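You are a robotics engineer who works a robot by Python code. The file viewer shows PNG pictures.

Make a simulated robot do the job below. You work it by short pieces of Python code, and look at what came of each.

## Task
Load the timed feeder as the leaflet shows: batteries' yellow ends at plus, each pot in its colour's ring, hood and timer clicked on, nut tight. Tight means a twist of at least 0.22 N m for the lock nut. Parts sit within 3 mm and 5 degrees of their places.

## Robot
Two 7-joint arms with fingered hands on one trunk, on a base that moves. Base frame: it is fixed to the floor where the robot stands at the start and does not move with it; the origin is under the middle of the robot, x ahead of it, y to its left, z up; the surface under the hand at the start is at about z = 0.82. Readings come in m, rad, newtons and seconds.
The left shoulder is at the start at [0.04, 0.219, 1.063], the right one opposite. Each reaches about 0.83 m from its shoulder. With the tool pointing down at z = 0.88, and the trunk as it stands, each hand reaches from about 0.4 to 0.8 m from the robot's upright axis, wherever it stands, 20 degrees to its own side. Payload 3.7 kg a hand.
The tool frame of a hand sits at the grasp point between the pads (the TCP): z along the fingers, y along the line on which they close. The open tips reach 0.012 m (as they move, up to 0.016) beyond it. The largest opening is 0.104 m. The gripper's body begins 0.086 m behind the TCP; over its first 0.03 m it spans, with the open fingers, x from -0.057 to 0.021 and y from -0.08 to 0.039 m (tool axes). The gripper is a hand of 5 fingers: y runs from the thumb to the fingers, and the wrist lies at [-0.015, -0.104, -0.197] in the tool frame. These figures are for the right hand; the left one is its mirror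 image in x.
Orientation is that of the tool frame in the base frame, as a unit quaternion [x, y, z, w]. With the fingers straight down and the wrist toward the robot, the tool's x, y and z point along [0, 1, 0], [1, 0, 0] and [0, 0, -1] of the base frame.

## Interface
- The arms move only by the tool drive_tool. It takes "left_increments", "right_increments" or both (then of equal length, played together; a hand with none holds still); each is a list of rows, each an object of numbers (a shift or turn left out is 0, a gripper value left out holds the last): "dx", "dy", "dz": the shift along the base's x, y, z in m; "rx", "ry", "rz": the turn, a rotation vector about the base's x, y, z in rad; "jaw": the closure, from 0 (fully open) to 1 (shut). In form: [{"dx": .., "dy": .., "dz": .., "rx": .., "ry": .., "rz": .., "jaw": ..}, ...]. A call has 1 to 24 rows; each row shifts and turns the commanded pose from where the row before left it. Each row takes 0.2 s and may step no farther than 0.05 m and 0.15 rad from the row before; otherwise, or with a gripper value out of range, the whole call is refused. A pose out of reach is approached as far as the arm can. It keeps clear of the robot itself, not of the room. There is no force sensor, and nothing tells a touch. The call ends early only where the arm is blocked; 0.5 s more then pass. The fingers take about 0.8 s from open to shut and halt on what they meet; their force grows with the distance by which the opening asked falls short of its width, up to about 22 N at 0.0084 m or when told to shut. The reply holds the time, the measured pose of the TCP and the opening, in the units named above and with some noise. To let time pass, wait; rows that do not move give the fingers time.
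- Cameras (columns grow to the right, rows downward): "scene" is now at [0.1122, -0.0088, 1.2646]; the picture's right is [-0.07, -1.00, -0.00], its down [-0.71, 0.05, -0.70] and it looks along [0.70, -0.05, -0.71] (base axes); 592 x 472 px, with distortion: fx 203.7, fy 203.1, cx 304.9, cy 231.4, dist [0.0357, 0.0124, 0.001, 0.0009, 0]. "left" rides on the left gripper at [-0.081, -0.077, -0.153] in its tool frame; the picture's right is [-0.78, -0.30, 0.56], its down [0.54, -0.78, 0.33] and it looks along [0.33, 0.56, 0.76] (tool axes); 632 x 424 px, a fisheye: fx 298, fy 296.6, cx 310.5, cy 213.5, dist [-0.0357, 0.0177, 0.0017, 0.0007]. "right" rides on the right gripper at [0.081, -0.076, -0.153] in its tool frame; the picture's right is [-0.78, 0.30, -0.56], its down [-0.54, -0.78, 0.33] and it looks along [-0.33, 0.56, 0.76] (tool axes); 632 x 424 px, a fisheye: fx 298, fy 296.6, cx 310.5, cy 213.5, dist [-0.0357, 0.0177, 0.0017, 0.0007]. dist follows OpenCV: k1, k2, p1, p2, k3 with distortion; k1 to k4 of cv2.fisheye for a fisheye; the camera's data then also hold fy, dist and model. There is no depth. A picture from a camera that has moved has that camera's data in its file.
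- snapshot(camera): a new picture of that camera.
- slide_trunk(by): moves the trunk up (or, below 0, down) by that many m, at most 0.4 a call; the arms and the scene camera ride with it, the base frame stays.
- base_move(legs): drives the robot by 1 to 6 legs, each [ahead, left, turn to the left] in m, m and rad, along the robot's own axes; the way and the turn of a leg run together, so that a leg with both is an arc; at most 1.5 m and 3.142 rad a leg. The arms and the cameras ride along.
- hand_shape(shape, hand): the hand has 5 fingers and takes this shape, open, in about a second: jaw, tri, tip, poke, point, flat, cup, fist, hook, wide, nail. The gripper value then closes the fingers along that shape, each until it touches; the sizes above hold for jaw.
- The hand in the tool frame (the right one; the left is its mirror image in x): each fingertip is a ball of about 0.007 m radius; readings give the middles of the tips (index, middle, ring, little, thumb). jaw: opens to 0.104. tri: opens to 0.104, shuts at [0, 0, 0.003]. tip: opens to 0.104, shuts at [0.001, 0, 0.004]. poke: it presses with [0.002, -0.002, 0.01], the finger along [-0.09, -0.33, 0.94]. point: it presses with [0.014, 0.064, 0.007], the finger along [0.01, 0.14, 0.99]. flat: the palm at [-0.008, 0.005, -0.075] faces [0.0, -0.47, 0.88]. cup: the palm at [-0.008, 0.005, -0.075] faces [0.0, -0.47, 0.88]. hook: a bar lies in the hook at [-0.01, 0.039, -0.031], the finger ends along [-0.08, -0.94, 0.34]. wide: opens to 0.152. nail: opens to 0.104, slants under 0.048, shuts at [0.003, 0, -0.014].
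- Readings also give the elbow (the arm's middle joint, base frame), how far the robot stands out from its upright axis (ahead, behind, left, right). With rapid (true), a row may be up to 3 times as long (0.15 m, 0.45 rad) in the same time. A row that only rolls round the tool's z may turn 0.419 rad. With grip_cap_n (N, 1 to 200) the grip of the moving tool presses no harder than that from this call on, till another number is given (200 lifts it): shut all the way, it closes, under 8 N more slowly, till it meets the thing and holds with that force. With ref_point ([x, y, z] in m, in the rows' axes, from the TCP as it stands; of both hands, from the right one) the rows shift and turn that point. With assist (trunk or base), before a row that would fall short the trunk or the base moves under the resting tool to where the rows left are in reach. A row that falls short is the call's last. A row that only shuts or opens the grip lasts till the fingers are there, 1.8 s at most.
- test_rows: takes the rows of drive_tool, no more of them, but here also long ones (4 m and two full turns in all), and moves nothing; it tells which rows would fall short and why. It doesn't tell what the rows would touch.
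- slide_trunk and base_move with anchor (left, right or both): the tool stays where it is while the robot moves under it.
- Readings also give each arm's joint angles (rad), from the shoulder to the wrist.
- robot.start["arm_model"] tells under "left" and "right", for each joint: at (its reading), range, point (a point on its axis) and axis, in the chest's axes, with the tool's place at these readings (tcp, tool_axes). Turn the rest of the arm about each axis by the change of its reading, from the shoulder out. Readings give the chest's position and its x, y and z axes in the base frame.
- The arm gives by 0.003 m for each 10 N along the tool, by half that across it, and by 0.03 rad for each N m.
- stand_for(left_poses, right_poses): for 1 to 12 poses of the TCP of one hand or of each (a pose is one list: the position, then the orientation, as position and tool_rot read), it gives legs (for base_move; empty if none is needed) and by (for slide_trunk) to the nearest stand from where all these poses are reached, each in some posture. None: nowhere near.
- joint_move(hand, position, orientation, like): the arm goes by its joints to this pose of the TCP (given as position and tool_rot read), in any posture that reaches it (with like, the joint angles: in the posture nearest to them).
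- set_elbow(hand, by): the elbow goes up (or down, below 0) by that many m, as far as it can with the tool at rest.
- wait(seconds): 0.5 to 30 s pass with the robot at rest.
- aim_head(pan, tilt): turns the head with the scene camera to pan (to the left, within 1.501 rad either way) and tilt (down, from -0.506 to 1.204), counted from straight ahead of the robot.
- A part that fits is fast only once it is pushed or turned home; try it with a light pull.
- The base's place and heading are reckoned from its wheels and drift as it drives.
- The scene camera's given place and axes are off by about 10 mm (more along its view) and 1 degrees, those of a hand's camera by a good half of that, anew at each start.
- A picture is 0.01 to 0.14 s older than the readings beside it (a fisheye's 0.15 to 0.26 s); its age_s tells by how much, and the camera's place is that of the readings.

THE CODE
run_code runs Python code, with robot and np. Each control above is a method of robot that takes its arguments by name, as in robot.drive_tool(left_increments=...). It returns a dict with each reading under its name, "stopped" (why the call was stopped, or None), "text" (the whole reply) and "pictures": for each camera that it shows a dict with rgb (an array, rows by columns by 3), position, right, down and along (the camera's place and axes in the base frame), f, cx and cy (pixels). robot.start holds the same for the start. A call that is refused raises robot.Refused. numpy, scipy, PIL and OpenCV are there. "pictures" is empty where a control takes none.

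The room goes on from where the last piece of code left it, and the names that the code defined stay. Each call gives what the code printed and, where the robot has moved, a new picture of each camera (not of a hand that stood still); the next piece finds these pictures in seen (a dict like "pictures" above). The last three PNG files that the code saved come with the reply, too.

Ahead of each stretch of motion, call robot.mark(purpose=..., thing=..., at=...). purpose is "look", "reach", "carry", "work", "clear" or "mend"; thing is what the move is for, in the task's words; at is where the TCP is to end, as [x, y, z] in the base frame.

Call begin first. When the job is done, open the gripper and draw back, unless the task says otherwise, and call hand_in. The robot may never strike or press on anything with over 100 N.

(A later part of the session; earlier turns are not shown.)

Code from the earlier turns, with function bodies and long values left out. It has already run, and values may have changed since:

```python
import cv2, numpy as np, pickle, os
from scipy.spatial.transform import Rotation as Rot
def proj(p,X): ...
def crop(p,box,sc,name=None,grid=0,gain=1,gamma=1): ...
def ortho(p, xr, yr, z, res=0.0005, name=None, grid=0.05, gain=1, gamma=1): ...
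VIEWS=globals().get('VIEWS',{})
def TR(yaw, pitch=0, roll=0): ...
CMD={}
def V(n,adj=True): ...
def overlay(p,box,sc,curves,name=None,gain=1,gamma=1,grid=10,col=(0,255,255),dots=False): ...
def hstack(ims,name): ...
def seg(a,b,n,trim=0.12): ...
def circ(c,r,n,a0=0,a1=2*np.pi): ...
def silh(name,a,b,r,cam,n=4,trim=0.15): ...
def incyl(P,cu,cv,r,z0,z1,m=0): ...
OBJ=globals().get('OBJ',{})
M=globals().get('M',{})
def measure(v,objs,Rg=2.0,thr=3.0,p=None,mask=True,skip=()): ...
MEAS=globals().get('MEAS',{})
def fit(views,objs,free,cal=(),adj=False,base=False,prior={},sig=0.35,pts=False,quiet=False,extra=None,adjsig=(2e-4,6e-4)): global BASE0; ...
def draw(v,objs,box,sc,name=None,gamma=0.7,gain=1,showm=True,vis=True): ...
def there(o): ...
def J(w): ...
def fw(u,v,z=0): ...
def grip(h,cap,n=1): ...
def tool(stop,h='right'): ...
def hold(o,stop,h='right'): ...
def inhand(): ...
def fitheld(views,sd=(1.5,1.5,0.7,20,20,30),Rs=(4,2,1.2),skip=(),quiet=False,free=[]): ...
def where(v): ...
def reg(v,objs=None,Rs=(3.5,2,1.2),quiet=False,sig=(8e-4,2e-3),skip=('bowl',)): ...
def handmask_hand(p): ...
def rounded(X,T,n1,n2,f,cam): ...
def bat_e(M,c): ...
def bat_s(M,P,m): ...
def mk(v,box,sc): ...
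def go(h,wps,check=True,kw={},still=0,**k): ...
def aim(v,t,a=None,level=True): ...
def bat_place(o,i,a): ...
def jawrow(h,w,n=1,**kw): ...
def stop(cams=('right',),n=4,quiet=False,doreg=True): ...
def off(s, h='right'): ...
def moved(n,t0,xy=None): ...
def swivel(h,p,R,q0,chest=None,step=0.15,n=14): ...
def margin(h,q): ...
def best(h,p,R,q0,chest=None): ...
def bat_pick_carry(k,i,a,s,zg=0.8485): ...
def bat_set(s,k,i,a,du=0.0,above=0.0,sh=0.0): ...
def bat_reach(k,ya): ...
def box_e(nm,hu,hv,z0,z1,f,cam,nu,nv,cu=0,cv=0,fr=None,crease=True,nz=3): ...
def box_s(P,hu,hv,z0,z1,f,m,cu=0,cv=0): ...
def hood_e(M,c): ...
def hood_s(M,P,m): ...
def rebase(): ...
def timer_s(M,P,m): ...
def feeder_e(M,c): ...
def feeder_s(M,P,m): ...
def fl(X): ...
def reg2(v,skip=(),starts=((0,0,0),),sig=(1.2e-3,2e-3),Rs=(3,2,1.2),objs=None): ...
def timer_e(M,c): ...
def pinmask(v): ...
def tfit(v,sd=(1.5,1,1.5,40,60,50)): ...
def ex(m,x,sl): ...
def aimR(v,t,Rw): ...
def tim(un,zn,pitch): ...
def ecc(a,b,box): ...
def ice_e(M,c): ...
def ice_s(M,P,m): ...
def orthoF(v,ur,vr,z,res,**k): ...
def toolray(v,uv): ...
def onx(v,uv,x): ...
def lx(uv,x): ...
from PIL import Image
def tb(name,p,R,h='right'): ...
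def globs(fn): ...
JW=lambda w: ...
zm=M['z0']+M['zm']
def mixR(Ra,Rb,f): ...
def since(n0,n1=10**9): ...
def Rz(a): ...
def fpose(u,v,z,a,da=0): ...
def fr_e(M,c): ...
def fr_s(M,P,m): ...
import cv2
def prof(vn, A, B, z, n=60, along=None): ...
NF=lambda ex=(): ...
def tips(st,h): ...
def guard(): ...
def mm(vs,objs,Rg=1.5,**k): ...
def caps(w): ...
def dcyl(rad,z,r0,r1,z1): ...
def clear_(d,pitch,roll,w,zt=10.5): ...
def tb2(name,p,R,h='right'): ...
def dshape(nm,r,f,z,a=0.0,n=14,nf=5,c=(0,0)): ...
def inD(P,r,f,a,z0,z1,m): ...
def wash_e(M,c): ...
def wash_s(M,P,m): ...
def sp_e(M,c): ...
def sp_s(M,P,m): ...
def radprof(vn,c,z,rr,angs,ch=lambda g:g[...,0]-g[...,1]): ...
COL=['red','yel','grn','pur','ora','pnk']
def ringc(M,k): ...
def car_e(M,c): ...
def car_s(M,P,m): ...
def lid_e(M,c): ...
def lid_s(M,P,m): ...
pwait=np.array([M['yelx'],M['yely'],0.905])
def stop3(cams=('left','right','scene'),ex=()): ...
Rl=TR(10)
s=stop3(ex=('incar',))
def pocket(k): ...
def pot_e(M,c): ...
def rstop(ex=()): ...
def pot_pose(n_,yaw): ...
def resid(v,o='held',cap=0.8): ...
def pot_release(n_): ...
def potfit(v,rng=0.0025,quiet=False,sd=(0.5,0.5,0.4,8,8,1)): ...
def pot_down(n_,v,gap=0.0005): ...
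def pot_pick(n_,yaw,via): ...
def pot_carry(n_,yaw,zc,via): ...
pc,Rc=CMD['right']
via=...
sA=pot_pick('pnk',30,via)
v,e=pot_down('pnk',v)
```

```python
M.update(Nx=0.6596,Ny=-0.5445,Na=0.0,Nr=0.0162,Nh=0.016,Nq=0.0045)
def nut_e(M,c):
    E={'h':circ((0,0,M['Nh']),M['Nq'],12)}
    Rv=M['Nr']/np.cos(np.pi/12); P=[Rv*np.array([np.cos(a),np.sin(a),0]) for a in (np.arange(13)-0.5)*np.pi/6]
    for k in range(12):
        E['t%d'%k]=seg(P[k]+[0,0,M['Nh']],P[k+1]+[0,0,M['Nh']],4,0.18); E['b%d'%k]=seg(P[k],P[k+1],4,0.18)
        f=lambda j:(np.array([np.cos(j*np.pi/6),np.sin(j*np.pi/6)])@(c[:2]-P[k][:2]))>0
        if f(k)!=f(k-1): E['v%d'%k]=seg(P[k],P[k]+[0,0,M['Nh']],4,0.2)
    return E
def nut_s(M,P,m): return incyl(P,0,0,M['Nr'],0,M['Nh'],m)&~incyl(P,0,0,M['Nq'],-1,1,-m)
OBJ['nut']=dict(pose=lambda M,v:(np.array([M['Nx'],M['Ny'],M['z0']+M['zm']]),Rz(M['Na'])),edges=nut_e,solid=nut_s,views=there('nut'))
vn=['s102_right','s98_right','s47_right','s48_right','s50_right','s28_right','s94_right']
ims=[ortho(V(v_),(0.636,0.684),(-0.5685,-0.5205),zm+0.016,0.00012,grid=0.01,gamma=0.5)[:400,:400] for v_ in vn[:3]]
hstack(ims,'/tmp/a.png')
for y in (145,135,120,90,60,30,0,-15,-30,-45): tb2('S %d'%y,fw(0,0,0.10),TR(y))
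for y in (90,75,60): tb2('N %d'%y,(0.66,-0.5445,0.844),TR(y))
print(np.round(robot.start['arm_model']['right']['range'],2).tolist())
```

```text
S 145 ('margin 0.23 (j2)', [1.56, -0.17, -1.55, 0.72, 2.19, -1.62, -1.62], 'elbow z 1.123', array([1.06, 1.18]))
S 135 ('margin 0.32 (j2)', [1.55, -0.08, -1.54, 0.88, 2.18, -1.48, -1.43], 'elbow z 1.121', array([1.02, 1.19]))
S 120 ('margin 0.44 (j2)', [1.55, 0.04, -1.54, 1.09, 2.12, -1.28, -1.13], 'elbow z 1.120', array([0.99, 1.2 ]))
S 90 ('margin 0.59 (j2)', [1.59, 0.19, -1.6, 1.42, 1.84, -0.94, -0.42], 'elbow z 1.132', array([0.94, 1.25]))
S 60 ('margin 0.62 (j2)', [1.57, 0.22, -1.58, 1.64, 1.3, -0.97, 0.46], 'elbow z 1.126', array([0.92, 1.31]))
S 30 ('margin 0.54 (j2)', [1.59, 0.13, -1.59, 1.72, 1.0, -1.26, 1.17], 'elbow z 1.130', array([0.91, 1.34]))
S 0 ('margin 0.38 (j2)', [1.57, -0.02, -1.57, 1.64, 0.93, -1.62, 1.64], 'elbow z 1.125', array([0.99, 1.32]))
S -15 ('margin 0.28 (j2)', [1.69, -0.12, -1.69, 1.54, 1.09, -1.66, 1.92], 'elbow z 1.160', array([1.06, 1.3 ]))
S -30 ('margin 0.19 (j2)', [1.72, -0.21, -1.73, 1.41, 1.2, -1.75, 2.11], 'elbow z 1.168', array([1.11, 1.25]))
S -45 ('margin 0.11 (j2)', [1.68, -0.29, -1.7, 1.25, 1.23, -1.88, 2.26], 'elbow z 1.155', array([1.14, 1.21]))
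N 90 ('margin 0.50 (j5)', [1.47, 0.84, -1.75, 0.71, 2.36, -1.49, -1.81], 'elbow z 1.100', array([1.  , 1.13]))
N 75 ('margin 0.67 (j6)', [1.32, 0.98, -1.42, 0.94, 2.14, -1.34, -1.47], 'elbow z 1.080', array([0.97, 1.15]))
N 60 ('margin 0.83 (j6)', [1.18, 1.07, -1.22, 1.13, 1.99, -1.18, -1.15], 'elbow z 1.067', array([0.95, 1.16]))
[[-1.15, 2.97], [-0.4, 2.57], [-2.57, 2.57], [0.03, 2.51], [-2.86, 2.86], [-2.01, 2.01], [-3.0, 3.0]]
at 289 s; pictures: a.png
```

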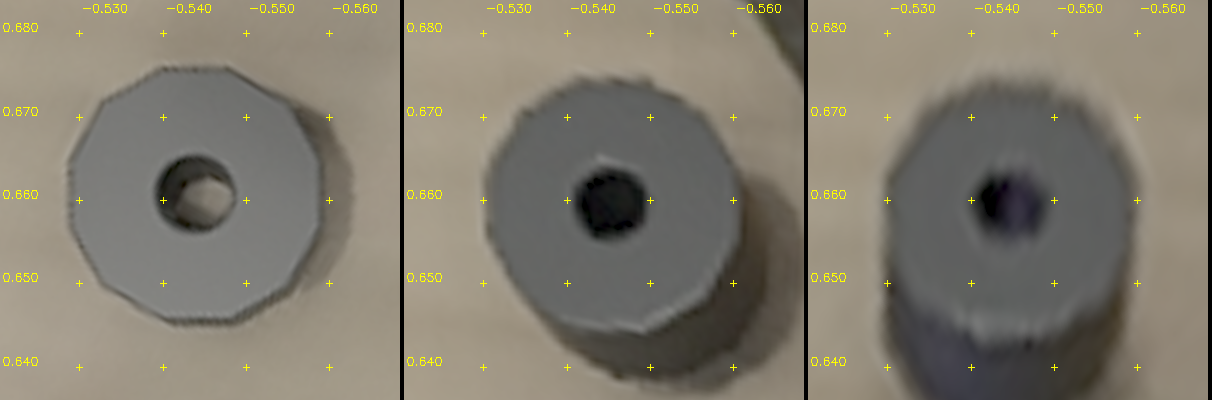

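```python
M.update(Nx=0.66,Ny=-0.5445,Na=0.0,Nr=0.0152,Nh=0.015,Nq=0.0045)
for Rg in (2,1.3,1.0):
    mm(vn,NF(),Rg,skip=('bowl','ro','ri')); fit(vn,NF(),['Nx','Ny','Na','Nr','Nh','Nq'],adj=True,adjsig=(0.0008,0.002),quiet=Rg>1.2)
a=draw('s102_right',['nut'],(115,232,195,312),7); b=draw('s98_right',['nut'],(240,155,320,235),7); hstack([a,b],'/tmp/b.png')
via=pot_release('pnk'); pc,Rc=CMD['right']
Rn=TR(60); pn=np.array([M['Nx'],M['Ny'],zm+0.0142])-Rn.apply([-0.0003,-0.0005,0])-np.array([0.0004,0.0005,0.0003])
robot.mark(purpose='reach',thing='lock nut',at=list(pn))
r=go('right',[(pc+np.array([0,0,0.06]),Rc),(np.array([0.562,-0.03,0.958]),TR(58)),(np.array([0.59,-0.17,0.953]),TR(59)),(np.array([0.652,-0.50,0.91]),Rn),(pn+np.array([0,0,0.03]),Rn),(pn,Rn)],v=0.042,jaw=J(0.044),jaw_span=(0.3,0.7),vstart=0.35,vend=0.25,still=1)
s0=stop3(cams=('right','scene'))
Tp,Tr_=tool(s0); Tr_=Tr_ if isinstance(Tr_,Rot) else Rot.from_matrix(Tr_)
print('nut in tool',(Tr_.inv().apply(np.array([M['Nx'],M['Ny'],zm])-Tp)*1000).round(1))
ip=['in'+n_ for n_ in COL]
mm([s0+'_scene'],ip,1.0)
draw(s0+'_scene',ip,(200,220,305,310),9,'/tmp/a.png');
```

```text
Nx 660.0(0.1), Ny -544.9(0.0), Na 6.2(8.5), Nr 15.3(0.0), Nh 15.3(0.1), Nq 4.2(0.0)
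s102_right 114 med 0.33 px [-0.4 -0.7  0.3 -2.   2.1  3.4]
s98_right 153 med 0.22 px [ 0.  -0.2 -0.1  1.   1.2  0.7]
s47_right 617 med 0.19 px [-0.9 -0.3  0.1  2.4  0.1  2.4]
s48_right 450 med 0.21 px [-0.6 -0.   0.9  2.5  0.1  1.7]
s50_right 512 med 0.20 px [-1.2 -0.1 -1.4  2.9  0.5  2.1]
s28_right 294 med 0.19 px [-1.2 -1.2 -2.4  2.7 -4.9  0.1]
s94_right 87 med 0.19 px [-0.5 -0.7 -0.1  0.1  0.2  1.3]
right t 290.0 pos [0.5509 0.0364 0.8824] yaw 58.2 err mm [-1.9  0.8  1.7] rot mrad [4. 1. 4.] open 0.0571 q [ 1.43  0.02 -1.56  1.56  1.06 -1.03  0.63]
right t 295.1 pos [ 0.6583 -0.5432  0.8437] yaw 60.3 err mm [-1.3  1.6  0.8] rot mrad [ 0. -0.  6.] open 0.0445 q [ 1.19  1.07 -1.24  1.16  1.99 -1.17 -1.13]

s106_right 89 med 0.17 px [ 0.  -0.9 -0.3 -0.3  0.7 -0.4]

s106_scene 1334 med 0.21 px [-0.3 -0.2  0.6 -0.1  1.6  0.8]
nut in tool [-1.7  0.4 14.4]
at 295 s; pictures: scene, right, b.png, a.png
```

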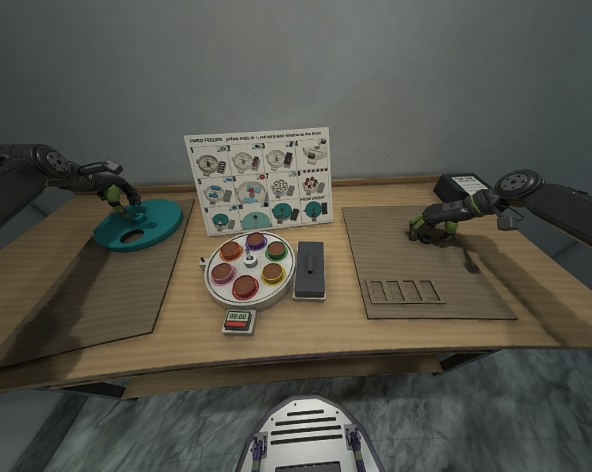

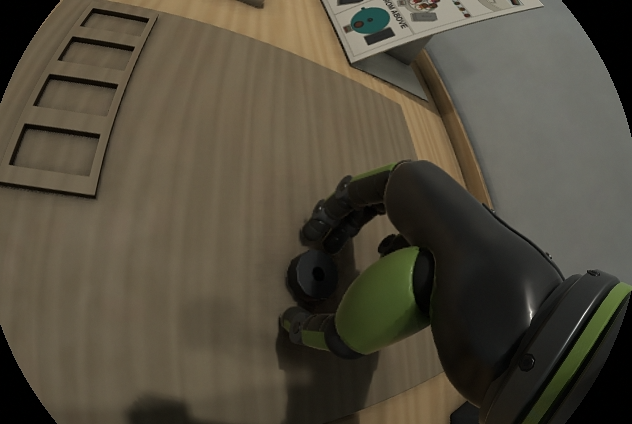

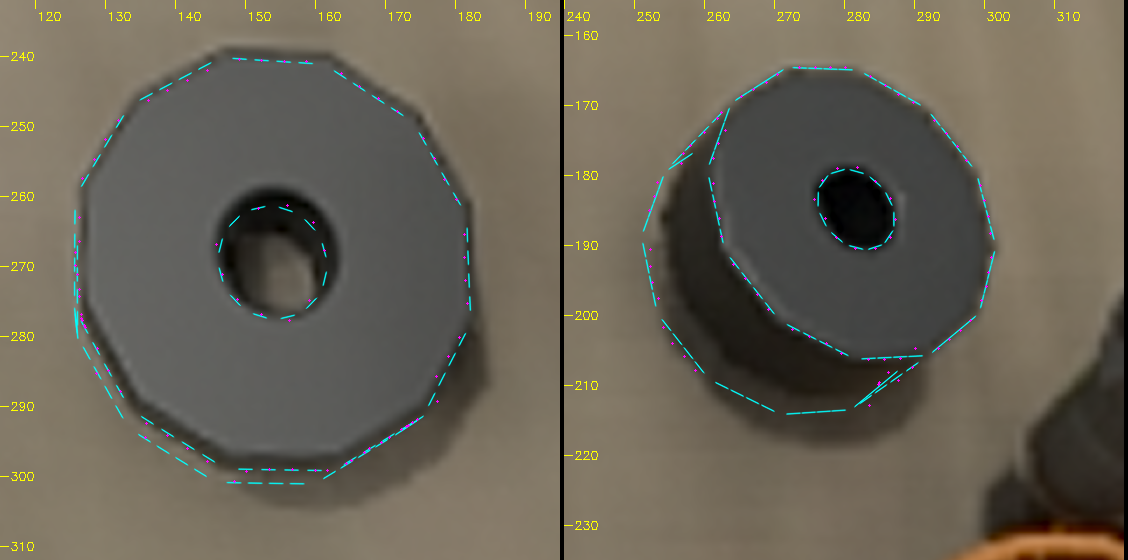

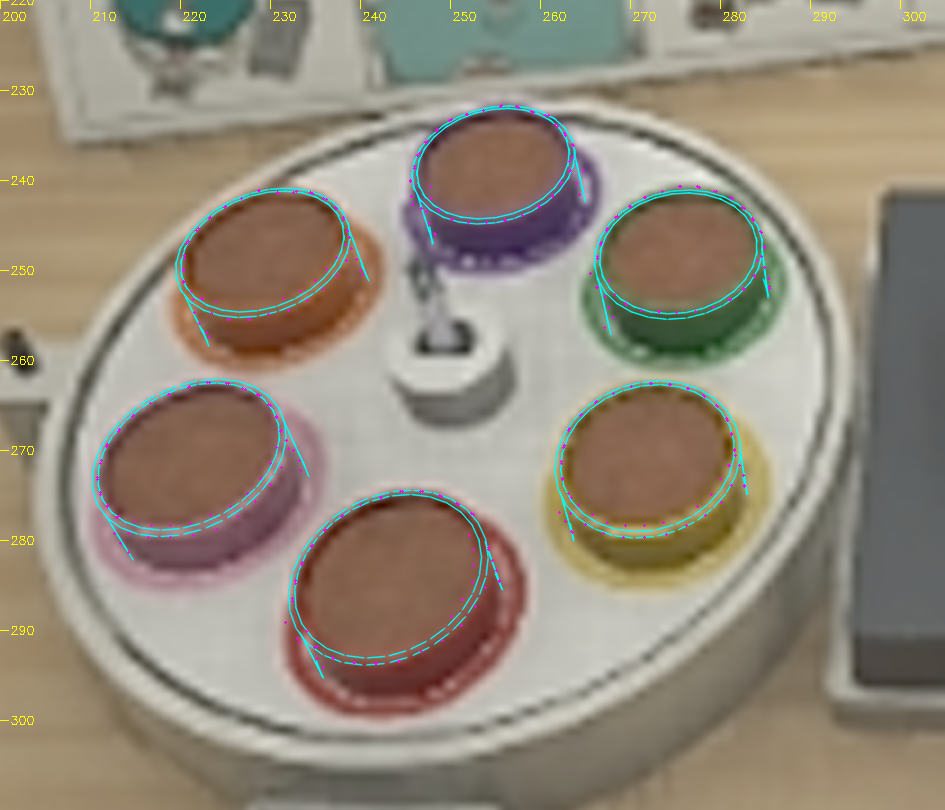

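```python
ims=[]
for v_ in ['s106_right','s98_right','s48_right','s57_right','s50_right','s28_right']:
    uv=proj(V(v_),np.array([[M['Nx'],M['Ny'],zm+0.008]]))[0].astype(int); w=34 if v_ in('s106_right','s98_right') else 24
    MEAS[v_]=[]
    ims.append(cv2.resize(np.array(draw(v_,['nut'],(uv[0]-w,uv[1]-w,uv[0]+w,uv[1]+w),7 if w>30 else 10,gamma=0.4)),(460,460)))
Image.fromarray(np.vstack([np.hstack(ims[:3]),np.hstack(ims[3:])])).save('/tmp/a.png')
```

```text
at 295 s; pictures: a.png
```

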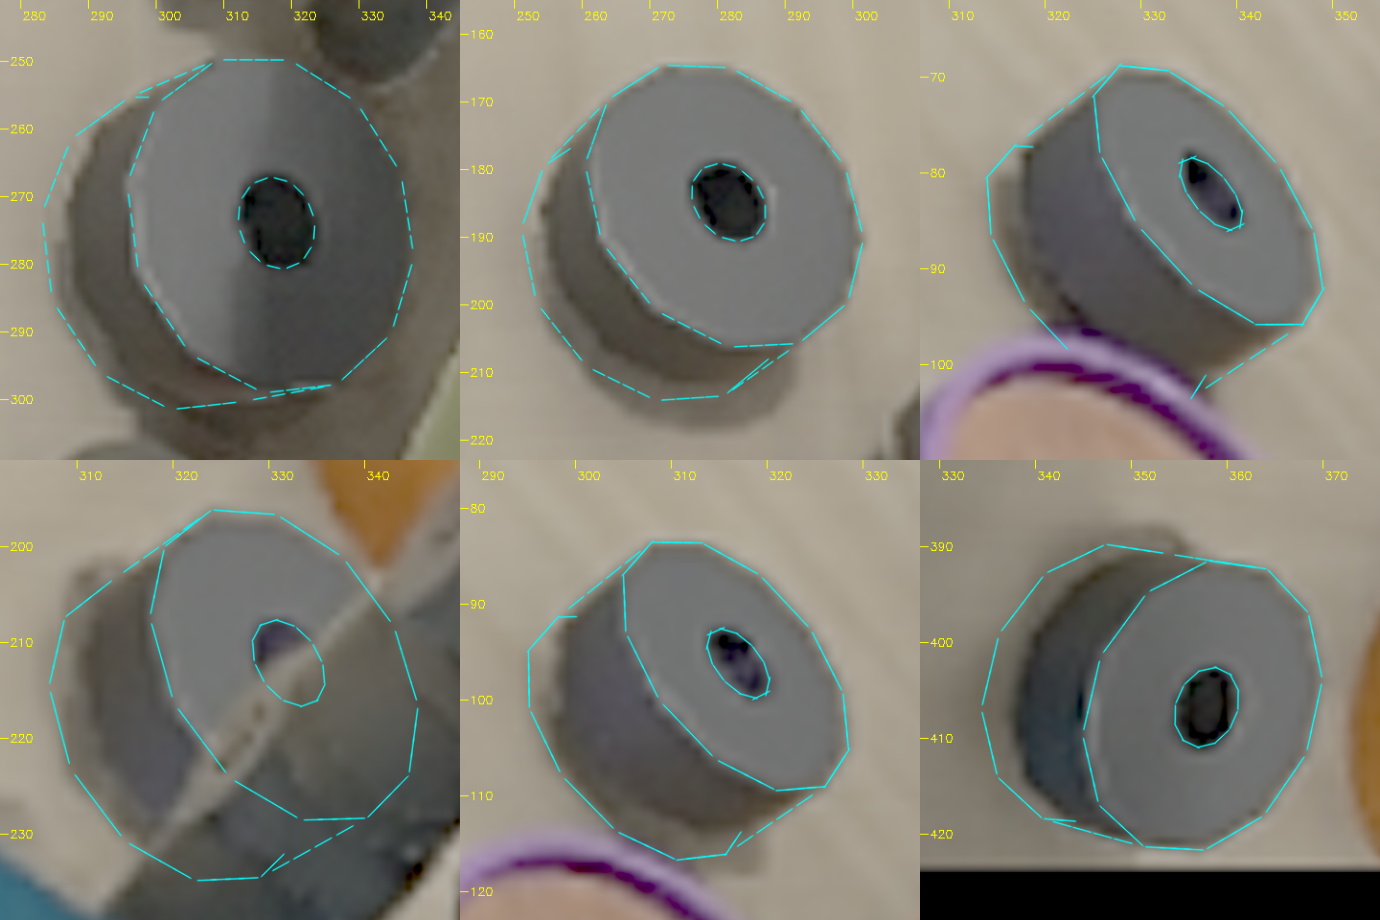

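```python
M['Nb']=0.0036
def nut_e(M,c):
    E={'h':circ((0,0,M['Nh']),M['Nq'],12)}; zb=np.array([0,0,M['Nb']]); zt=np.array([0,0,M['Nh']])
    Rv=M['Nr']/np.cos(np.pi/12); P=[Rv*np.array([np.cos(a),np.sin(a),0]) for a in (np.arange(13)-0.5)*np.pi/6]
    for k in range(12):
        E['t%d'%k]=seg(P[k]+zt,P[k+1]+zt,4,0.18); E['b%d'%k]=seg(P[k]+zb,P[k+1]+zb,4,0.18)
        f=lambda j:(np.array([np.cos(j*np.pi/6),np.sin(j*np.pi/6)])@(c[:2]-P[k][:2]))>0
        if f(k)!=f(k-1): E['v%d'%k]=seg(P[k]+zb,P[k]+zt,4,0.2)
    return E
def nut_s(M,P,m): return incyl(P,0,0,M['Nr'],M['Nb'],M['Nh'],m)&~incyl(P,0,0,M['Nq'],-1,1,-m)
OBJ['nut'].update(edges=nut_e,solid=nut_s)
vn=['s106_right','s102_right','s98_right','s47_right','s48_right','s50_right','s28_right','s94_right']
for Rg in (1.5,1.0):
    mm(vn,NF(),Rg,skip=('bowl','ro','ri')); fit(vn,NF(),['Nx','Ny','Na','Nr','Nh','Nq','Nb'],adj=True,adjsig=(0.0008,0.002),quiet=Rg>1.2)
Tp,Tr_=tool(s0); Tr_=Tr_ if isinstance(Tr_,Rot) else Rot.from_matrix(Tr_)
print('nut in tool',(Tr_.inv().apply(np.array([M['Nx'],M['Ny'],zm])-Tp)*1000).round(1))
grip('right',12)
sA=rstop(['nut']); hold('nut',sA)
pwait=np.array([0.60,-0.255,0.955])
robot.mark(purpose='carry',thing='lock nut',at=list(pwait))
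pc,Rc=CMD['right']
r=go('right',[(pc+np.array([0,0,0.035]),Rc),(np.array([0.64,-0.45,0.93]),TR(72)),(pwait,TR(100))],v=0.036,w=0.11,vstart=0.35,still=2)
s=stop3(); v=s+'_right'
fitheld([v],sd=(1.5,1.5,0.7,30,30,100)); print(inhand()[0]*1000)
a=draw(v,['held'],(275,235,355,315),7,gamma=0.45)
uv=proj(V(s+'_scene'),(pwait-[0,0,0.008])[None])[0].astype(int); b=crop(V(s+'_scene'),(uv[0]-20,uv[1]-20,uv[0]+20,uv[1]+20),14,gamma=0.6)
hstack([a,b],'/tmp/a.png')
uv=proj(V(s+'_scene'),np.array([[M['Nx'],M['Ny'],zm]]))[0].astype(int); crop(V(s+'_scene'),(uv[0]-30,uv[1]-20,uv[0]+30,uv[1]+20),14,'/tmp/b.png',gamma=0.6);
```

```text
Traceback (most recent call last):
  File "code164", line 14, in <module>
    mm(vn,NF(),Rg,skip=('bowl','ro','ri')); fit(vn,NF(),['Nx','Ny','Na','Nr','Nh','Nq','Nb'],adj=True,adjsig=(0.0008,0.002),quiet=Rg>1.2)
                                            ~~~^^^^^^^^^^^^^^^^^^^^^^^^^^^^^^^^^^^^^^^^^^^^^^^^^^^^^^^^^^^^^^^^^^^^^^^^^^^^^^^^^^^^^^^^^^
KeyError: 'v0'
at 295 s; pictures: none, as the robot has not moved
```

```python
def nut_e(M,c):
    E={'h':circ((0,0,M['Nh']),M['Nq'],12)}; zb=np.array([0,0,M['Nb']]); zt=np.array([0,0,M['Nh']])
    Rv=M['Nr']/np.cos(np.pi/12); P=[Rv*np.array([np.cos(a),np.sin(a),0]) for a in (np.arange(13)-0.5)*np.pi/6]
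    for k in range(12):
        E['t%d'%k]=seg(P[k]+zt,P[k+1]+zt,4,0.18); E['b%d'%k]=seg(P[k]+zb,P[k+1]+zb,4,0.18)
    E.update(silh('s',zb,zt,M['Nr']*1.02,c,3))
    return E
OBJ['nut'].update(edges=nut_e)
M.update(Nx=0.66,Ny=-0.5449,Na=0.006,Nr=0.0153,Nh=0.0153,Nq=0.0043,Nb=0.0036)
for Rg in (1.5,1.0):
    mm(vn,NF(),Rg,skip=('bowl','ro','ri')); fit(vn,NF(),['Nx','Ny','Na','Nr','Nh','Nq','Nb'],adj=True,adjsig=(0.0008,0.002),quiet=Rg>1.2)
Tp,Tr_=tool(s0); Tr_=Tr_ if isinstance(Tr_,Rot) else Rot.from_matrix(Tr_)
d=Tr_.inv().apply(np.array([M['Nx'],M['Ny'],zm])-Tp); print('nut in tool',(d*1000).round(1))
assert np.hypot(d[0],d[1])<0.004
grip('right',12)
sA=rstop(['nut']); hold('nut',sA)
pwait=np.array([0.60,-0.255,0.955])
robot.mark(purpose='carry',thing='lock nut',at=list(pwait))
pc,Rc=CMD['right']
r=go('right',[(pc+np.array([0,0,0.035]),Rc),(np.array([0.64,-0.45,0.93]),TR(72)),(pwait,TR(100))],v=0.036,w=0.11,vstart=0.35,still=2)
s=stop3(); v=s+'_right'
fitheld([v],sd=(1.5,1.5,0.7,30,30,100)); print(inhand()[0]*1000)
a=draw(v,['held'],(275,235,355,315),7,gamma=0.45)
uv=proj(V(s+'_scene'),(pwait-[0,0,0.008])[None])[0].astype(int); b=crop(V(s+'_scene'),(uv[0]-20,uv[1]-20,uv[0]+20,uv[1]+20),14,gamma=0.6)
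hstack([a,b],'/tmp/a.png')
uv=proj(V(s+'_scene'),np.array([[M['Nx'],M['Ny'],zm]]))[0].astype(int); crop(V(s+'_scene'),(uv[0]-30,uv[1]-20,uv[0]+30,uv[1]+20),14,'/tmp/b.png',gamma=0.6);
```

```text
Nx 660.0(0.1), Ny -544.9(0.0), Na -8.2(7.9), Nr 15.3(0.0), Nh 15.3(0.1), Nq 4.2(0.0), Nb 4.4(0.1)
s106_right 87 med 0.16 px [ 0.2 -0.8 -0.8 -0.5  0.2 -0.6]
s102_right 121 med 0.36 px [-0.3 -0.8  1.  -1.9  3.7  2.1]
s98_right 163 med 0.17 px [ 0.  -0.2 -0.2  1.   0.9  0.6]
s47_right 623 med 0.18 px [-0.9 -0.3  0.1  2.5  0.2  2.3]
s48_right 461 med 0.21 px [-0.6 -0.1  0.8  2.7 -0.1  1.8]
s50_right 516 med 0.19 px [-1.2 -0.1 -1.4  2.9  0.5  2.1]
s28_right 305 med 0.17 px [-1.2 -1.1 -2.4  2.7 -4.9  0.3]
s94_right 92 med 0.18 px [-0.5 -0.8 -0.1  0.2  0.1  1.5]
nut in tool [-1.5  0.3 14. ]
right t 296.4 pos [ 0.6583 -0.5431  0.8438] yaw 60.3 err mm [-1.3  1.7  0.9] rot mrad [ 0. -0.  6.] open 0.0248 q [ 1.19  1.07 -1.24  1.16  1.99 -1.17 -1.13]
tips [[8.7, 17.1, 4.5], [-9.3, 18.9, 5.3], [-24.9, -6.9, -56.1], [-36.0, -7.6, -62.9], [-0.1, -22.2, 2.1]]

in hand [-2.2 -0.5 14.9]
right t 300.2 pos [ 0.5994 -0.2538  0.9568] yaw 100.1 err mm [-0.6  1.2  1.8] rot mrad [-0.  4.  2.] open 0.0239 q [ 1.45  0.68 -1.28  1.55  1.97 -1.37 -0.9 ]

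s108_left 83 med 0.16 px [-0.6 -0.1 -1.6 -1.6 -0.1 -0.4]

s108_right 961 med 0.27 px [-0.7  0.2 -0.1 -2.6 -1.7  0.7]

s108_scene 1264 med 0.21 px [-0.3  0.1  0.6 -0.5  1.5  0.7]
hx -0.2(0.4), hy 0.4(0.4), hz -0.0(0.5), hrx -10.4(15.7), hry 11.7(12.3), hrz 31.2(43.1)
s108_right 52 med 0.14 px 
[-2.3156843  -0.17744063 14.86584549]
at 300 s; pictures: scene, right, a.png, b.png
```

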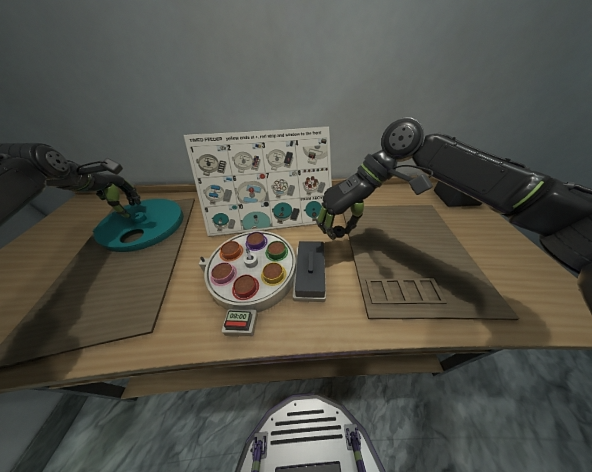

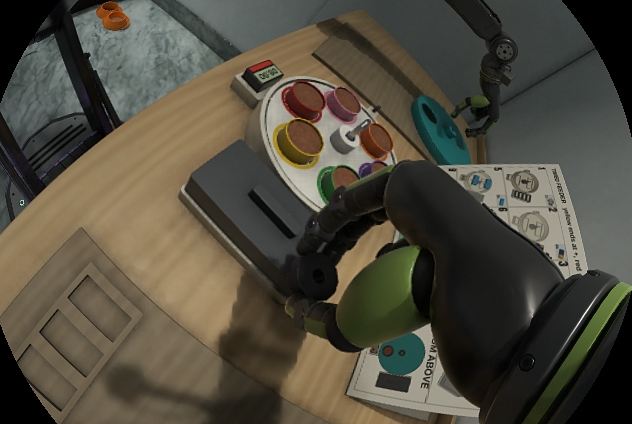

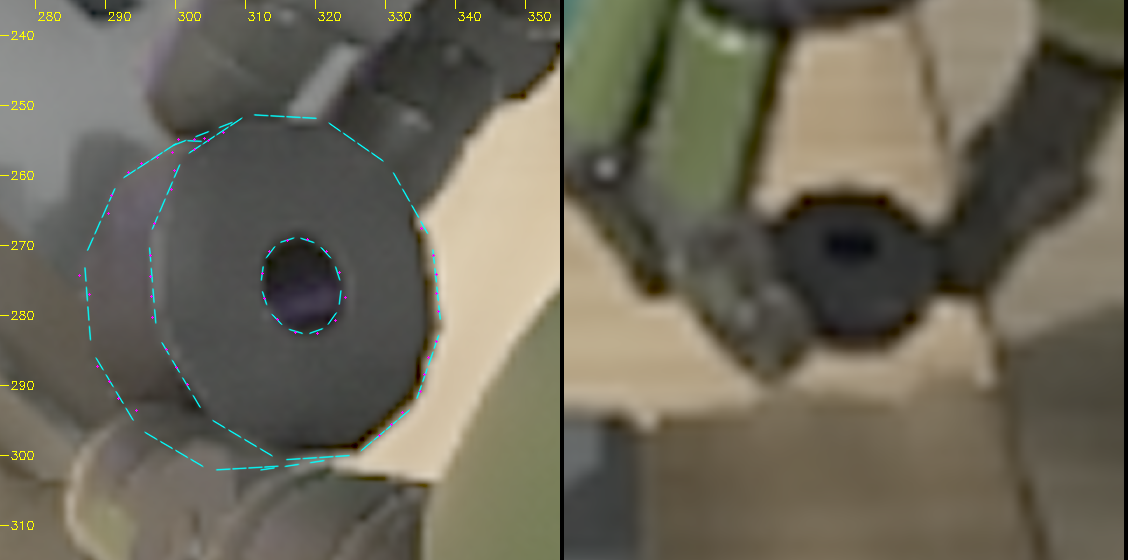

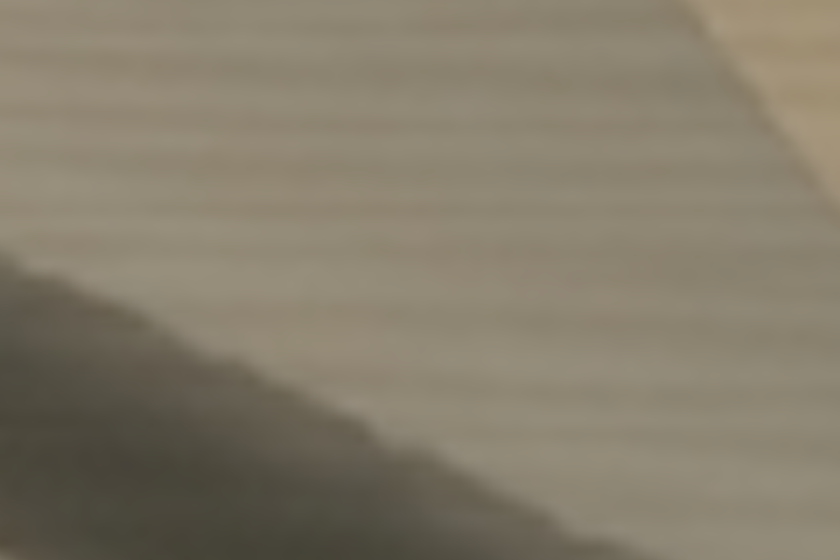

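```python
M.update(Qu=0.0,Qv=0.125,Qr=0.0035,Qz0=0.040,Qz1=0.056)
def pin_e(M,c):
    E={'t':circ((M['Qu'],M['Qv'],M['Qz1']),M['Qr'],12),'b':circ((M['Qu'],M['Qv'],M['Qz0']),M['Qr'],12)}
    E.update(silh('s',np.array([M['Qu'],M['Qv'],M['Qz0']]),np.array([M['Qu'],M['Qv'],M['Qz1']]),M['Qr'],c,5)); return E
OBJ['pin']=dict(pose=OBJ['feeder']['pose'],edges=pin_e,solid=lambda M,P,m:incyl(P,M['Qu'],M['Qv'],M['Qr'],0,M['Qz1'],m),views=since(0))
vp=['s58_right','s62_right','s88_right','s96_right','s97_right','s100_right','s101_right','s92_right']
for Rg in (3,2,1.2):
    mm(vp,['pin'],Rg); fit(vp,['pin'],['Qu','Qv','Qr','Qz0','Qz1'],quiet=Rg>1.3)
ims=[]
for v_ in vp[::2]:
    uv=proj(V(v_),fw(0,0.125,0.045)[None])[0].astype(int); ims.append(draw(v_,['pin'],(uv[0]-25,uv[1]-25,uv[0]+25,uv[1]+25),7))
hstack(ims,'/tmp/a.png')
ims=[]
Xt=np.array([[M['Lx']-0.125*np.sin(M['La']),M['Ly']+0.125*np.cos(M['La']),zm+0.005]])
for v_ in ['s70_left','s71_left','s2_left','s1_left','s0_scene','s1_scene','s79_scene','s106_scene']:
    uv=proj(V(v_),Xt)[0].astype(int); w=16
    im=crop(V(v_),(uv[0]-w,uv[1]-w,uv[0]+w,uv[1]+w),11,gamma=0.6); ims.append(im)
Image.fromarray(np.vstack([np.hstack(ims[:4]),np.hstack(ims[4:])])).save('/tmp/b.png')
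a=crop(V('s96_right'),(300,90,400,190),7); b=crop(V('s96_right'),(400,350,500,424),7);c=crop(V('s62_right'),(190,20,290,120),7); hstack([a,c],'/tmp/c.png')
```

```text
Qu 0.7(0.0), Qv 125.7(0.0), Qr 3.4(0.0), Qz0 41.7(0.1), Qz1 56.1(0.1)
s58_right 29 med 0.27 px 
s62_right 29 med 0.23 px 
s88_right 28 med 0.16 px 
s96_right 29 med 0.20 px 
s97_right 29 med 0.69 px 
s100_right 30 med 0.20 px 
s101_right 30 med 0.30 px 
s92_right 29 med 0.43 px
at 300 s; pictures: a.png, b.png, c.png
```

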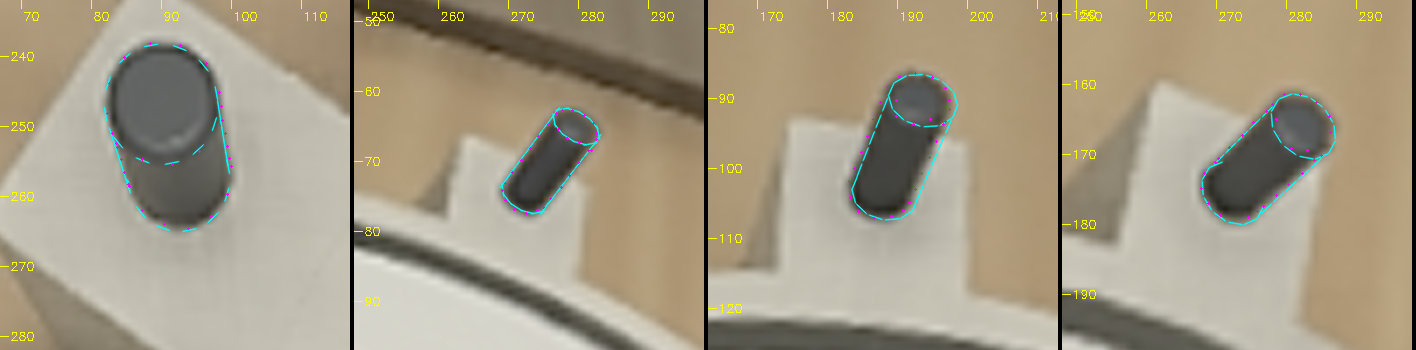

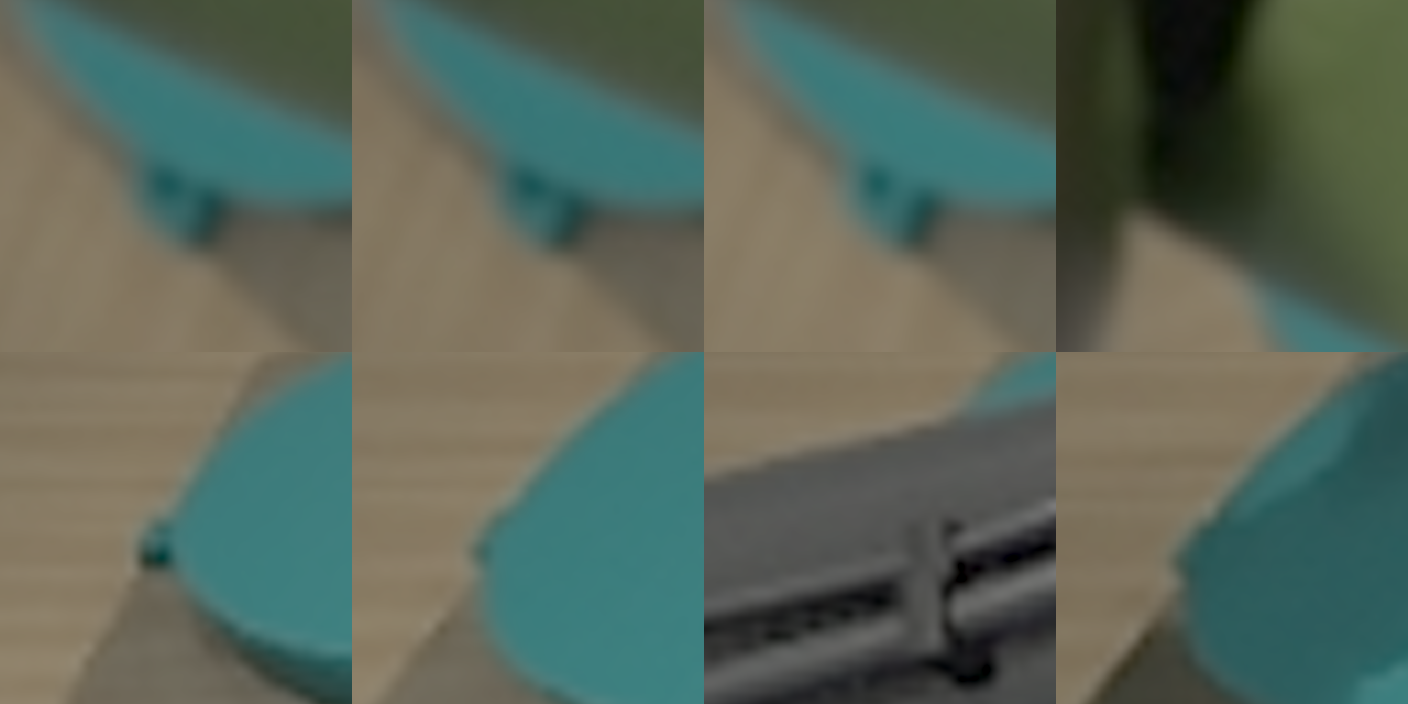

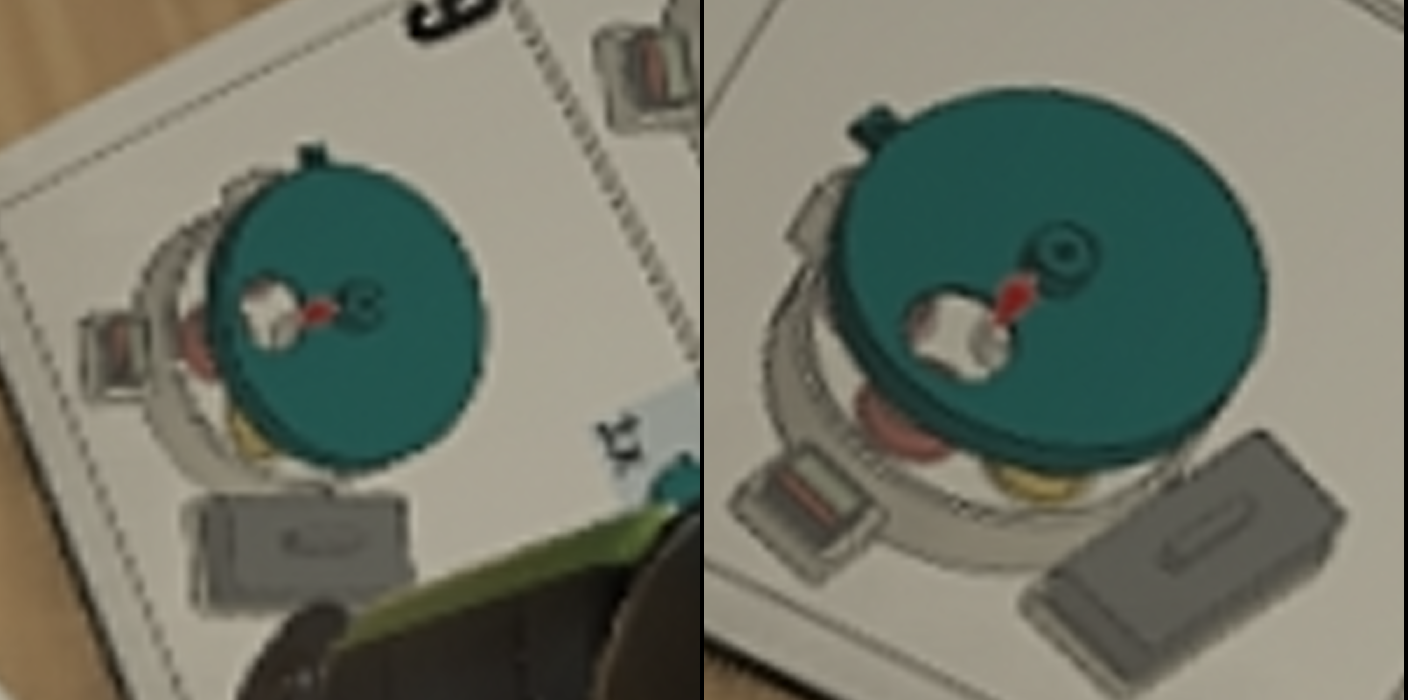

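```python
vl=['s108_left','s108_scene','s106_scene','s100_right','s92_right','s88_right','s104_right','s54_right','s71_left','s108_right']
for Rg in (2,1.2):
    mm(vl,NF(),Rg,skip=('bowl','ro','ri')); fit(vl,NF(),['Lx','Ly','La','Lr','Lh','Lk','Lz','Lq','Lw','Lwr','Lz0'],adj=True,adjsig=(0.0008,0.002),quiet=Rg>1.3)
print(off('s108','left'))
draw('s108_left',['lid'],(280,230,440,424),5,'/tmp/a.png')
# tab position check
for v_,uv in [('s71_left',(194.3,349.8))]:
    Xt=np.array([[M['Lx']-0.1257*np.sin(M['La']),M['Ly']+0.1257*np.cos(M['La']),zm+M['Lz0']+z_] for z_ in (0,0.012)]); print(proj(V(v_),Xt))
    overlay(V(v_),(178,334,212,366),20,[circ(Xt[0],0.0045,20)[0],circ(Xt[1],0.0045,20)[0]],'/tmp/b.png',gamma=0.6)
```

```text
Lx 794.5(0.2), Ly 352.7(0.3), La 134.7(2.0), Lr 115.4(0.1), Lh 23.1(0.1), Lk 16.6(0.1), Lz 41.3(0.1), Lq 4.4(0.1), Lw 72.3(0.2), Lwr 28.7(0.1), Lz0 -1.0(0.2)
s108_left 86 med 0.18 px [-1.4  0.1 -1.2 -1.5  0.3 -0.4]
s108_scene 995 med 0.24 px [-0.4 -0.5  0.6 -0.4  1.2  2.2]
s106_scene 1057 med 0.22 px [-0.3 -0.9  0.6  0.2  1.3  2.3]
s100_right 477 med 0.27 px [-0.4  0.1  0.7  0.9  3.   1.6]
s92_right 490 med 0.27 px [0.4 0.4 0.2 0.3 1.9 3.5]
s88_right 631 med 0.30 px [-0.4 -0.4  0.4  0.6 -0.5  2.3]
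s104_right 532 med 0.28 px [ 0.4 -0.3  0.2  0.8  4.2  2.3]
s54_right 626 med 0.22 px [ 1.  -0.7 -2.4  1.4 -0.3  4.1]
s71_left 602 med 0.23 px [-0.5  0.6 -1.1 -4.4  1.4  1.8]
s108_right 810 med 0.28 px [-0.2  0.1 -0.6 -1.6 -1.6  2.1]
[-0.00318766  0.00209675 -0.00016335]
[[198.18834275 348.0547623 ]
 [193.11667466 347.75517915]]
at 300 s; pictures: a.png, b.png
```

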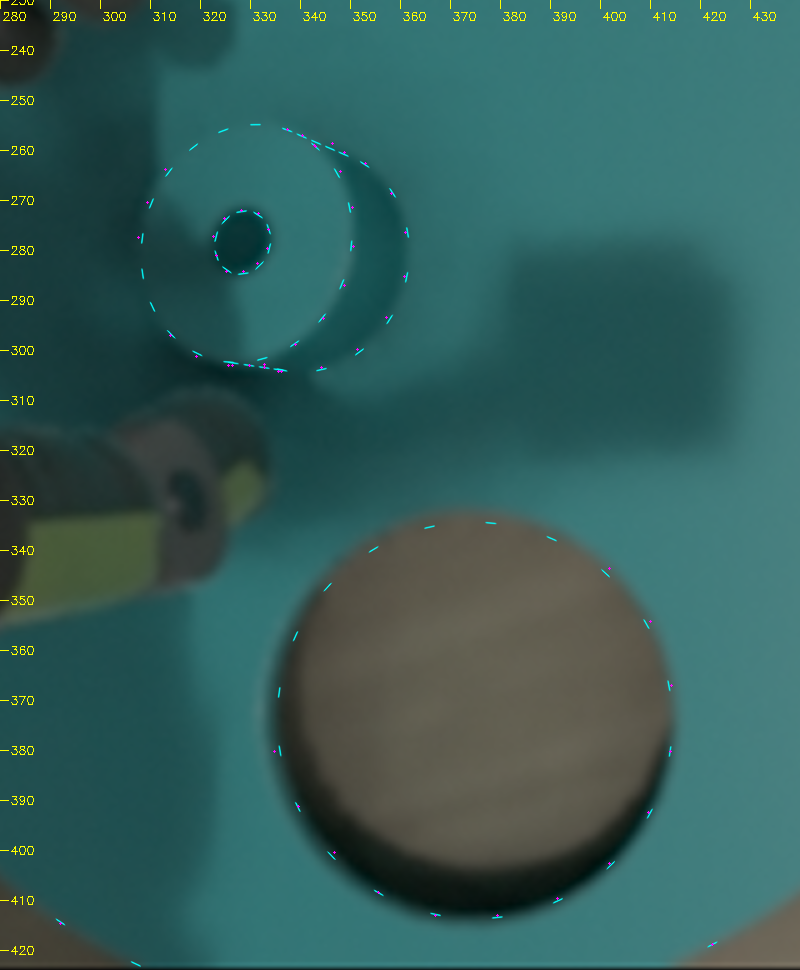

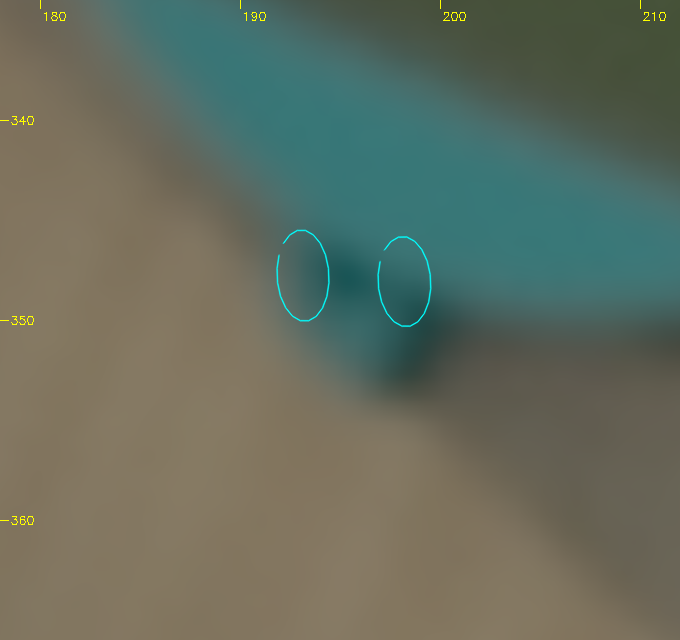

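```python
import contextlib
@contextlib.contextmanager
def teal(*vs):
    old={v_:(VIEWS[v_]['rgb'],VIEWS[v_].get('hm')) for v_ in vs}
    for v_ in vs:
        g=VIEWS[v_]['rgb'].astype(float); t=(g[...,1]+g[...,2]-2*g[...,0]); l=g.mean(2)
        VIEWS[v_]['rgb']=np.clip(np.dstack([60+1.2*t,60+1.2*t,l*1.5]),0,255).astype(np.uint8)
        if v_.endswith('left'):
            m=np.zeros(g.shape[:2],np.uint8)
            cv2.fillPoly(m,[np.array([(0,424),(0,250),(170,145),(230,145),(285,175),(322,225),(318,250),(280,256),(272,262),(280,300),(330,300),(338,325),(300,362),(250,368),(170,345),(130,424)],np.int32)],1)
            VIEWS[v_]['hm']=m if old[v_][1] is None or old[v_][1].dtype!=bool else m.astype(bool)
    try: yield
    finally:
        for v_ in vs:
            VIEWS[v_]['rgb']=old[v_][0]
            if old[v_][1] is None: VIEWS[v_].pop('hm',None)
            else: VIEWS[v_]['hm']=old[v_][1]
def lid_e(M,c):
    E={'to':circ((0,0,M['Lh']),M['Lr'],72),'bo':circ((0,0,0),M['Lr'],48),'kt':circ((0,0,M['Lz']),M['Lk'],20),'kb':circ((0,0,M['Lh']),M['Lk'],16),'kh':circ((0,0,M['Lz']),M['Lq'],12),'wt':circ((-M['Lw'],0,M['Lh']),M['Lwr'],48)}
    E.update(silh('ks',np.array([0,0,M['Lh']]),np.array([0,0,M['Lz']]),M['Lk'],c,4))
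    E.update(silh('os',np.array([0,0,0.]),np.array([0,0,M['Lh']]),M['Lr'],c,3))
    return E
OBJ['lid']['edges']=lid_e
M['Lwr']=0.0295
for Rg in (2.5,1.5):
    mm(vl,NF(['lid']),1.2,skip=('bowl','ro','ri'))
    with teal(*vl):
        for v_ in vl: MEAS[v_]=MEAS[v_]+measure(v_,['lid'],Rg if v_=='s108_left' else 1.3)
    fit(vl,NF(),['Lx','Ly','La','Lr','Lh','Lk','Lz','Lq','Lw','Lwr','Lz0'],adj=True,adjsig=(0.0008,0.002),quiet=Rg>2)
print(off('s108','left'))
draw('s108_left',['lid'],(220,130,520,424),3,'/tmp/a.png');
```

```text
Lx 795.4(0.3), Ly 353.7(0.3), La 138.0(1.4), Lr 116.2(0.1), Lh 23.1(0.1), Lk 16.6(0.1), Lz 41.1(0.1), Lq 4.4(0.1), Lw 72.9(0.1), Lwr 28.8(0.1), Lz0 -1.6(0.2)
s108_left 124 med 0.16 px [-1.1  0.5 -1.2 -1.7 -1.8  2.8]
s108_scene 1047 med 0.22 px [-0.  -0.8  0.9 -0.1  1.9  2.8]
s106_scene 1110 med 0.22 px [ 0.1 -1.3  0.9  0.6  2.1  2.9]
s100_right 529 med 0.21 px [-0.1  0.   0.8  1.   4.6  1.7]
s92_right 545 med 0.25 px [ 0.5  0.5  0.4 -0.1  2.8  3.5]
s88_right 678 med 0.27 px [-0.4 -0.5  0.4  0.3  0.   2. ]
s104_right 579 med 0.24 px [ 0.5 -0.3  0.1  0.3  4.2  2.8]
s54_right 665 med 0.23 px [ 1.3 -0.8 -2.4  1.5  0.9  4.2]
s71_left 577 med 0.23 px [-0.2  0.7 -1.1 -4.6  1.9  1.5]
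s108_right 860 med 0.27 px [-0.2  0.2 -0.3 -2.3 -1.2  1.7]
[-0.00281826  0.0027036  -0.00014305]
at 300 s; pictures: a.png
```

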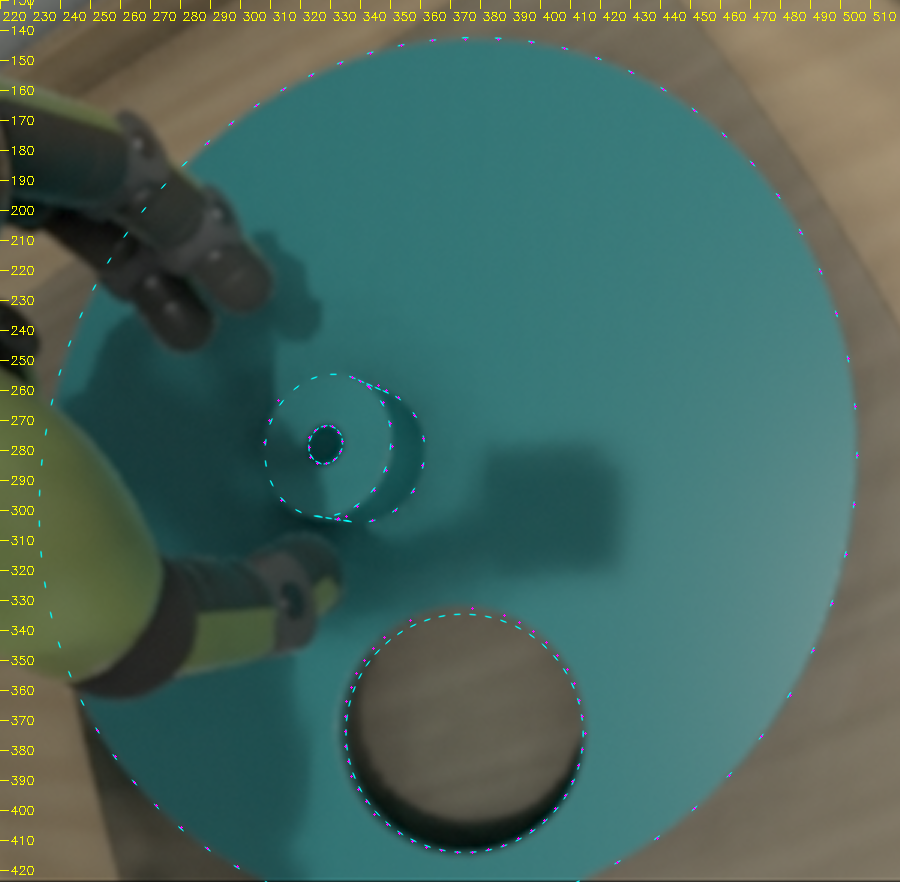

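```python
cl=np.array([M['Lx'],M['Ly'],zm+M['Lz0']])
pk=cl+np.array([0,0,M['Lh']+0.0148])-Rl.apply([-0.0002,-0.0005,0])-off('s108','left')*[1,1,0]-np.array([0,0,0.0004])
robot.mark(purpose='reach',thing='lid',at=list(pk))
r=go('left',[(pk+np.array([0,0,0.012]),Rl),(pk,Rl)],v=0.011,jaw=J(0.046),jaw_span=(0,1),still=1)
s0=stop(cams=('left',),doreg=False)
with teal(s0+'_left'): reg(s0+'_left',objs=['lid'])
Tp,Tr_=tool(s0,'left'); Tr_=Tr_ if isinstance(Tr_,Rot) else Rot.from_matrix(Tr_)
d=Tr_.inv().apply(cl-Tp); print('lid in tool',(d*1000).round(1))
assert np.hypot(d[0],d[1])<0.0035
r=grip('left',18)
robot.mark(purpose='carry',thing='lid',at=list(fw(0,0,0.078)))
pc,Rc=CMD['left']
r=go('left',[(pc+np.array([0,0,0.025]),Rc)],v=0.008,still=2)
hold('lid',s0,'left')
sB=stop(cams=('left','scene'),doreg=False); reg(sB+'_scene',objs=NF())
with teal(sB+'_left'): fitheld([sB+'_left'],sd=(1.5,1.5,2,40,40,40))
where(sB+'_left')
draw(sB+'_left',['held'],(200,110,540,424),3,'/tmp/a.png');
```

```text
left t 302.4 pos [0.7969 0.3527 0.8667] yaw 9.8 err mm [-1.7  1.4  1.7] rot mrad [-0.  0. -3.] open 0.0469 q [ 1.39  0.78 -1.34  0.6   1.42 -0.87 -0.01]

s109_left 86 med 0.18 px [-1.   0.8 -1.1 -1.5 -1.4 -1.1]
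lid in tool [ 0.4 -0.6 37.9]
left t 303.5 pos [0.7971 0.3527 0.867 ] yaw 9.8 err mm [-1.5  1.4  2. ] rot mrad [-0.  0. -3.] open 0.0288 q [ 1.39  0.78 -1.34  0.6   1.42 -0.87 -0.01]
tips [[-8.5, 19.4, 4.3], [9.2, 19.8, 4.3], [25.1, -6.5, -55.0], [35.3, -7.9, -61.9], [0.2, -25.1, 2.7]]
left t 305.0 pos [0.7956 0.3518 0.8913] yaw 10.0 err mm [-3.   0.5  1.3] rot mrad [-0.  0. -0.] open 0.024 q [ 1.43  0.79 -1.33  0.64  1.4  -0.92  0.  ]
in hand [ 0.4 -0.6 37.9]

s110_scene 1165 med 0.22 px [ 0.4 -0.3  0.9 -0.9  2.6  2.6]
hx 0.6(0.1), hy 0.8(0.1), hz 0.4(0.2), hrx 10.8(3.3), hry -7.6(3.5), hrz -17.7(3.2)
s110_left 93 med 0.19 px 
held in feeder frame mm [173.6 400.8  25.3] yaw,pitch,roll deg [14.62  0.71 -0.41]
at 305 s; pictures: scene, left, a.png
```

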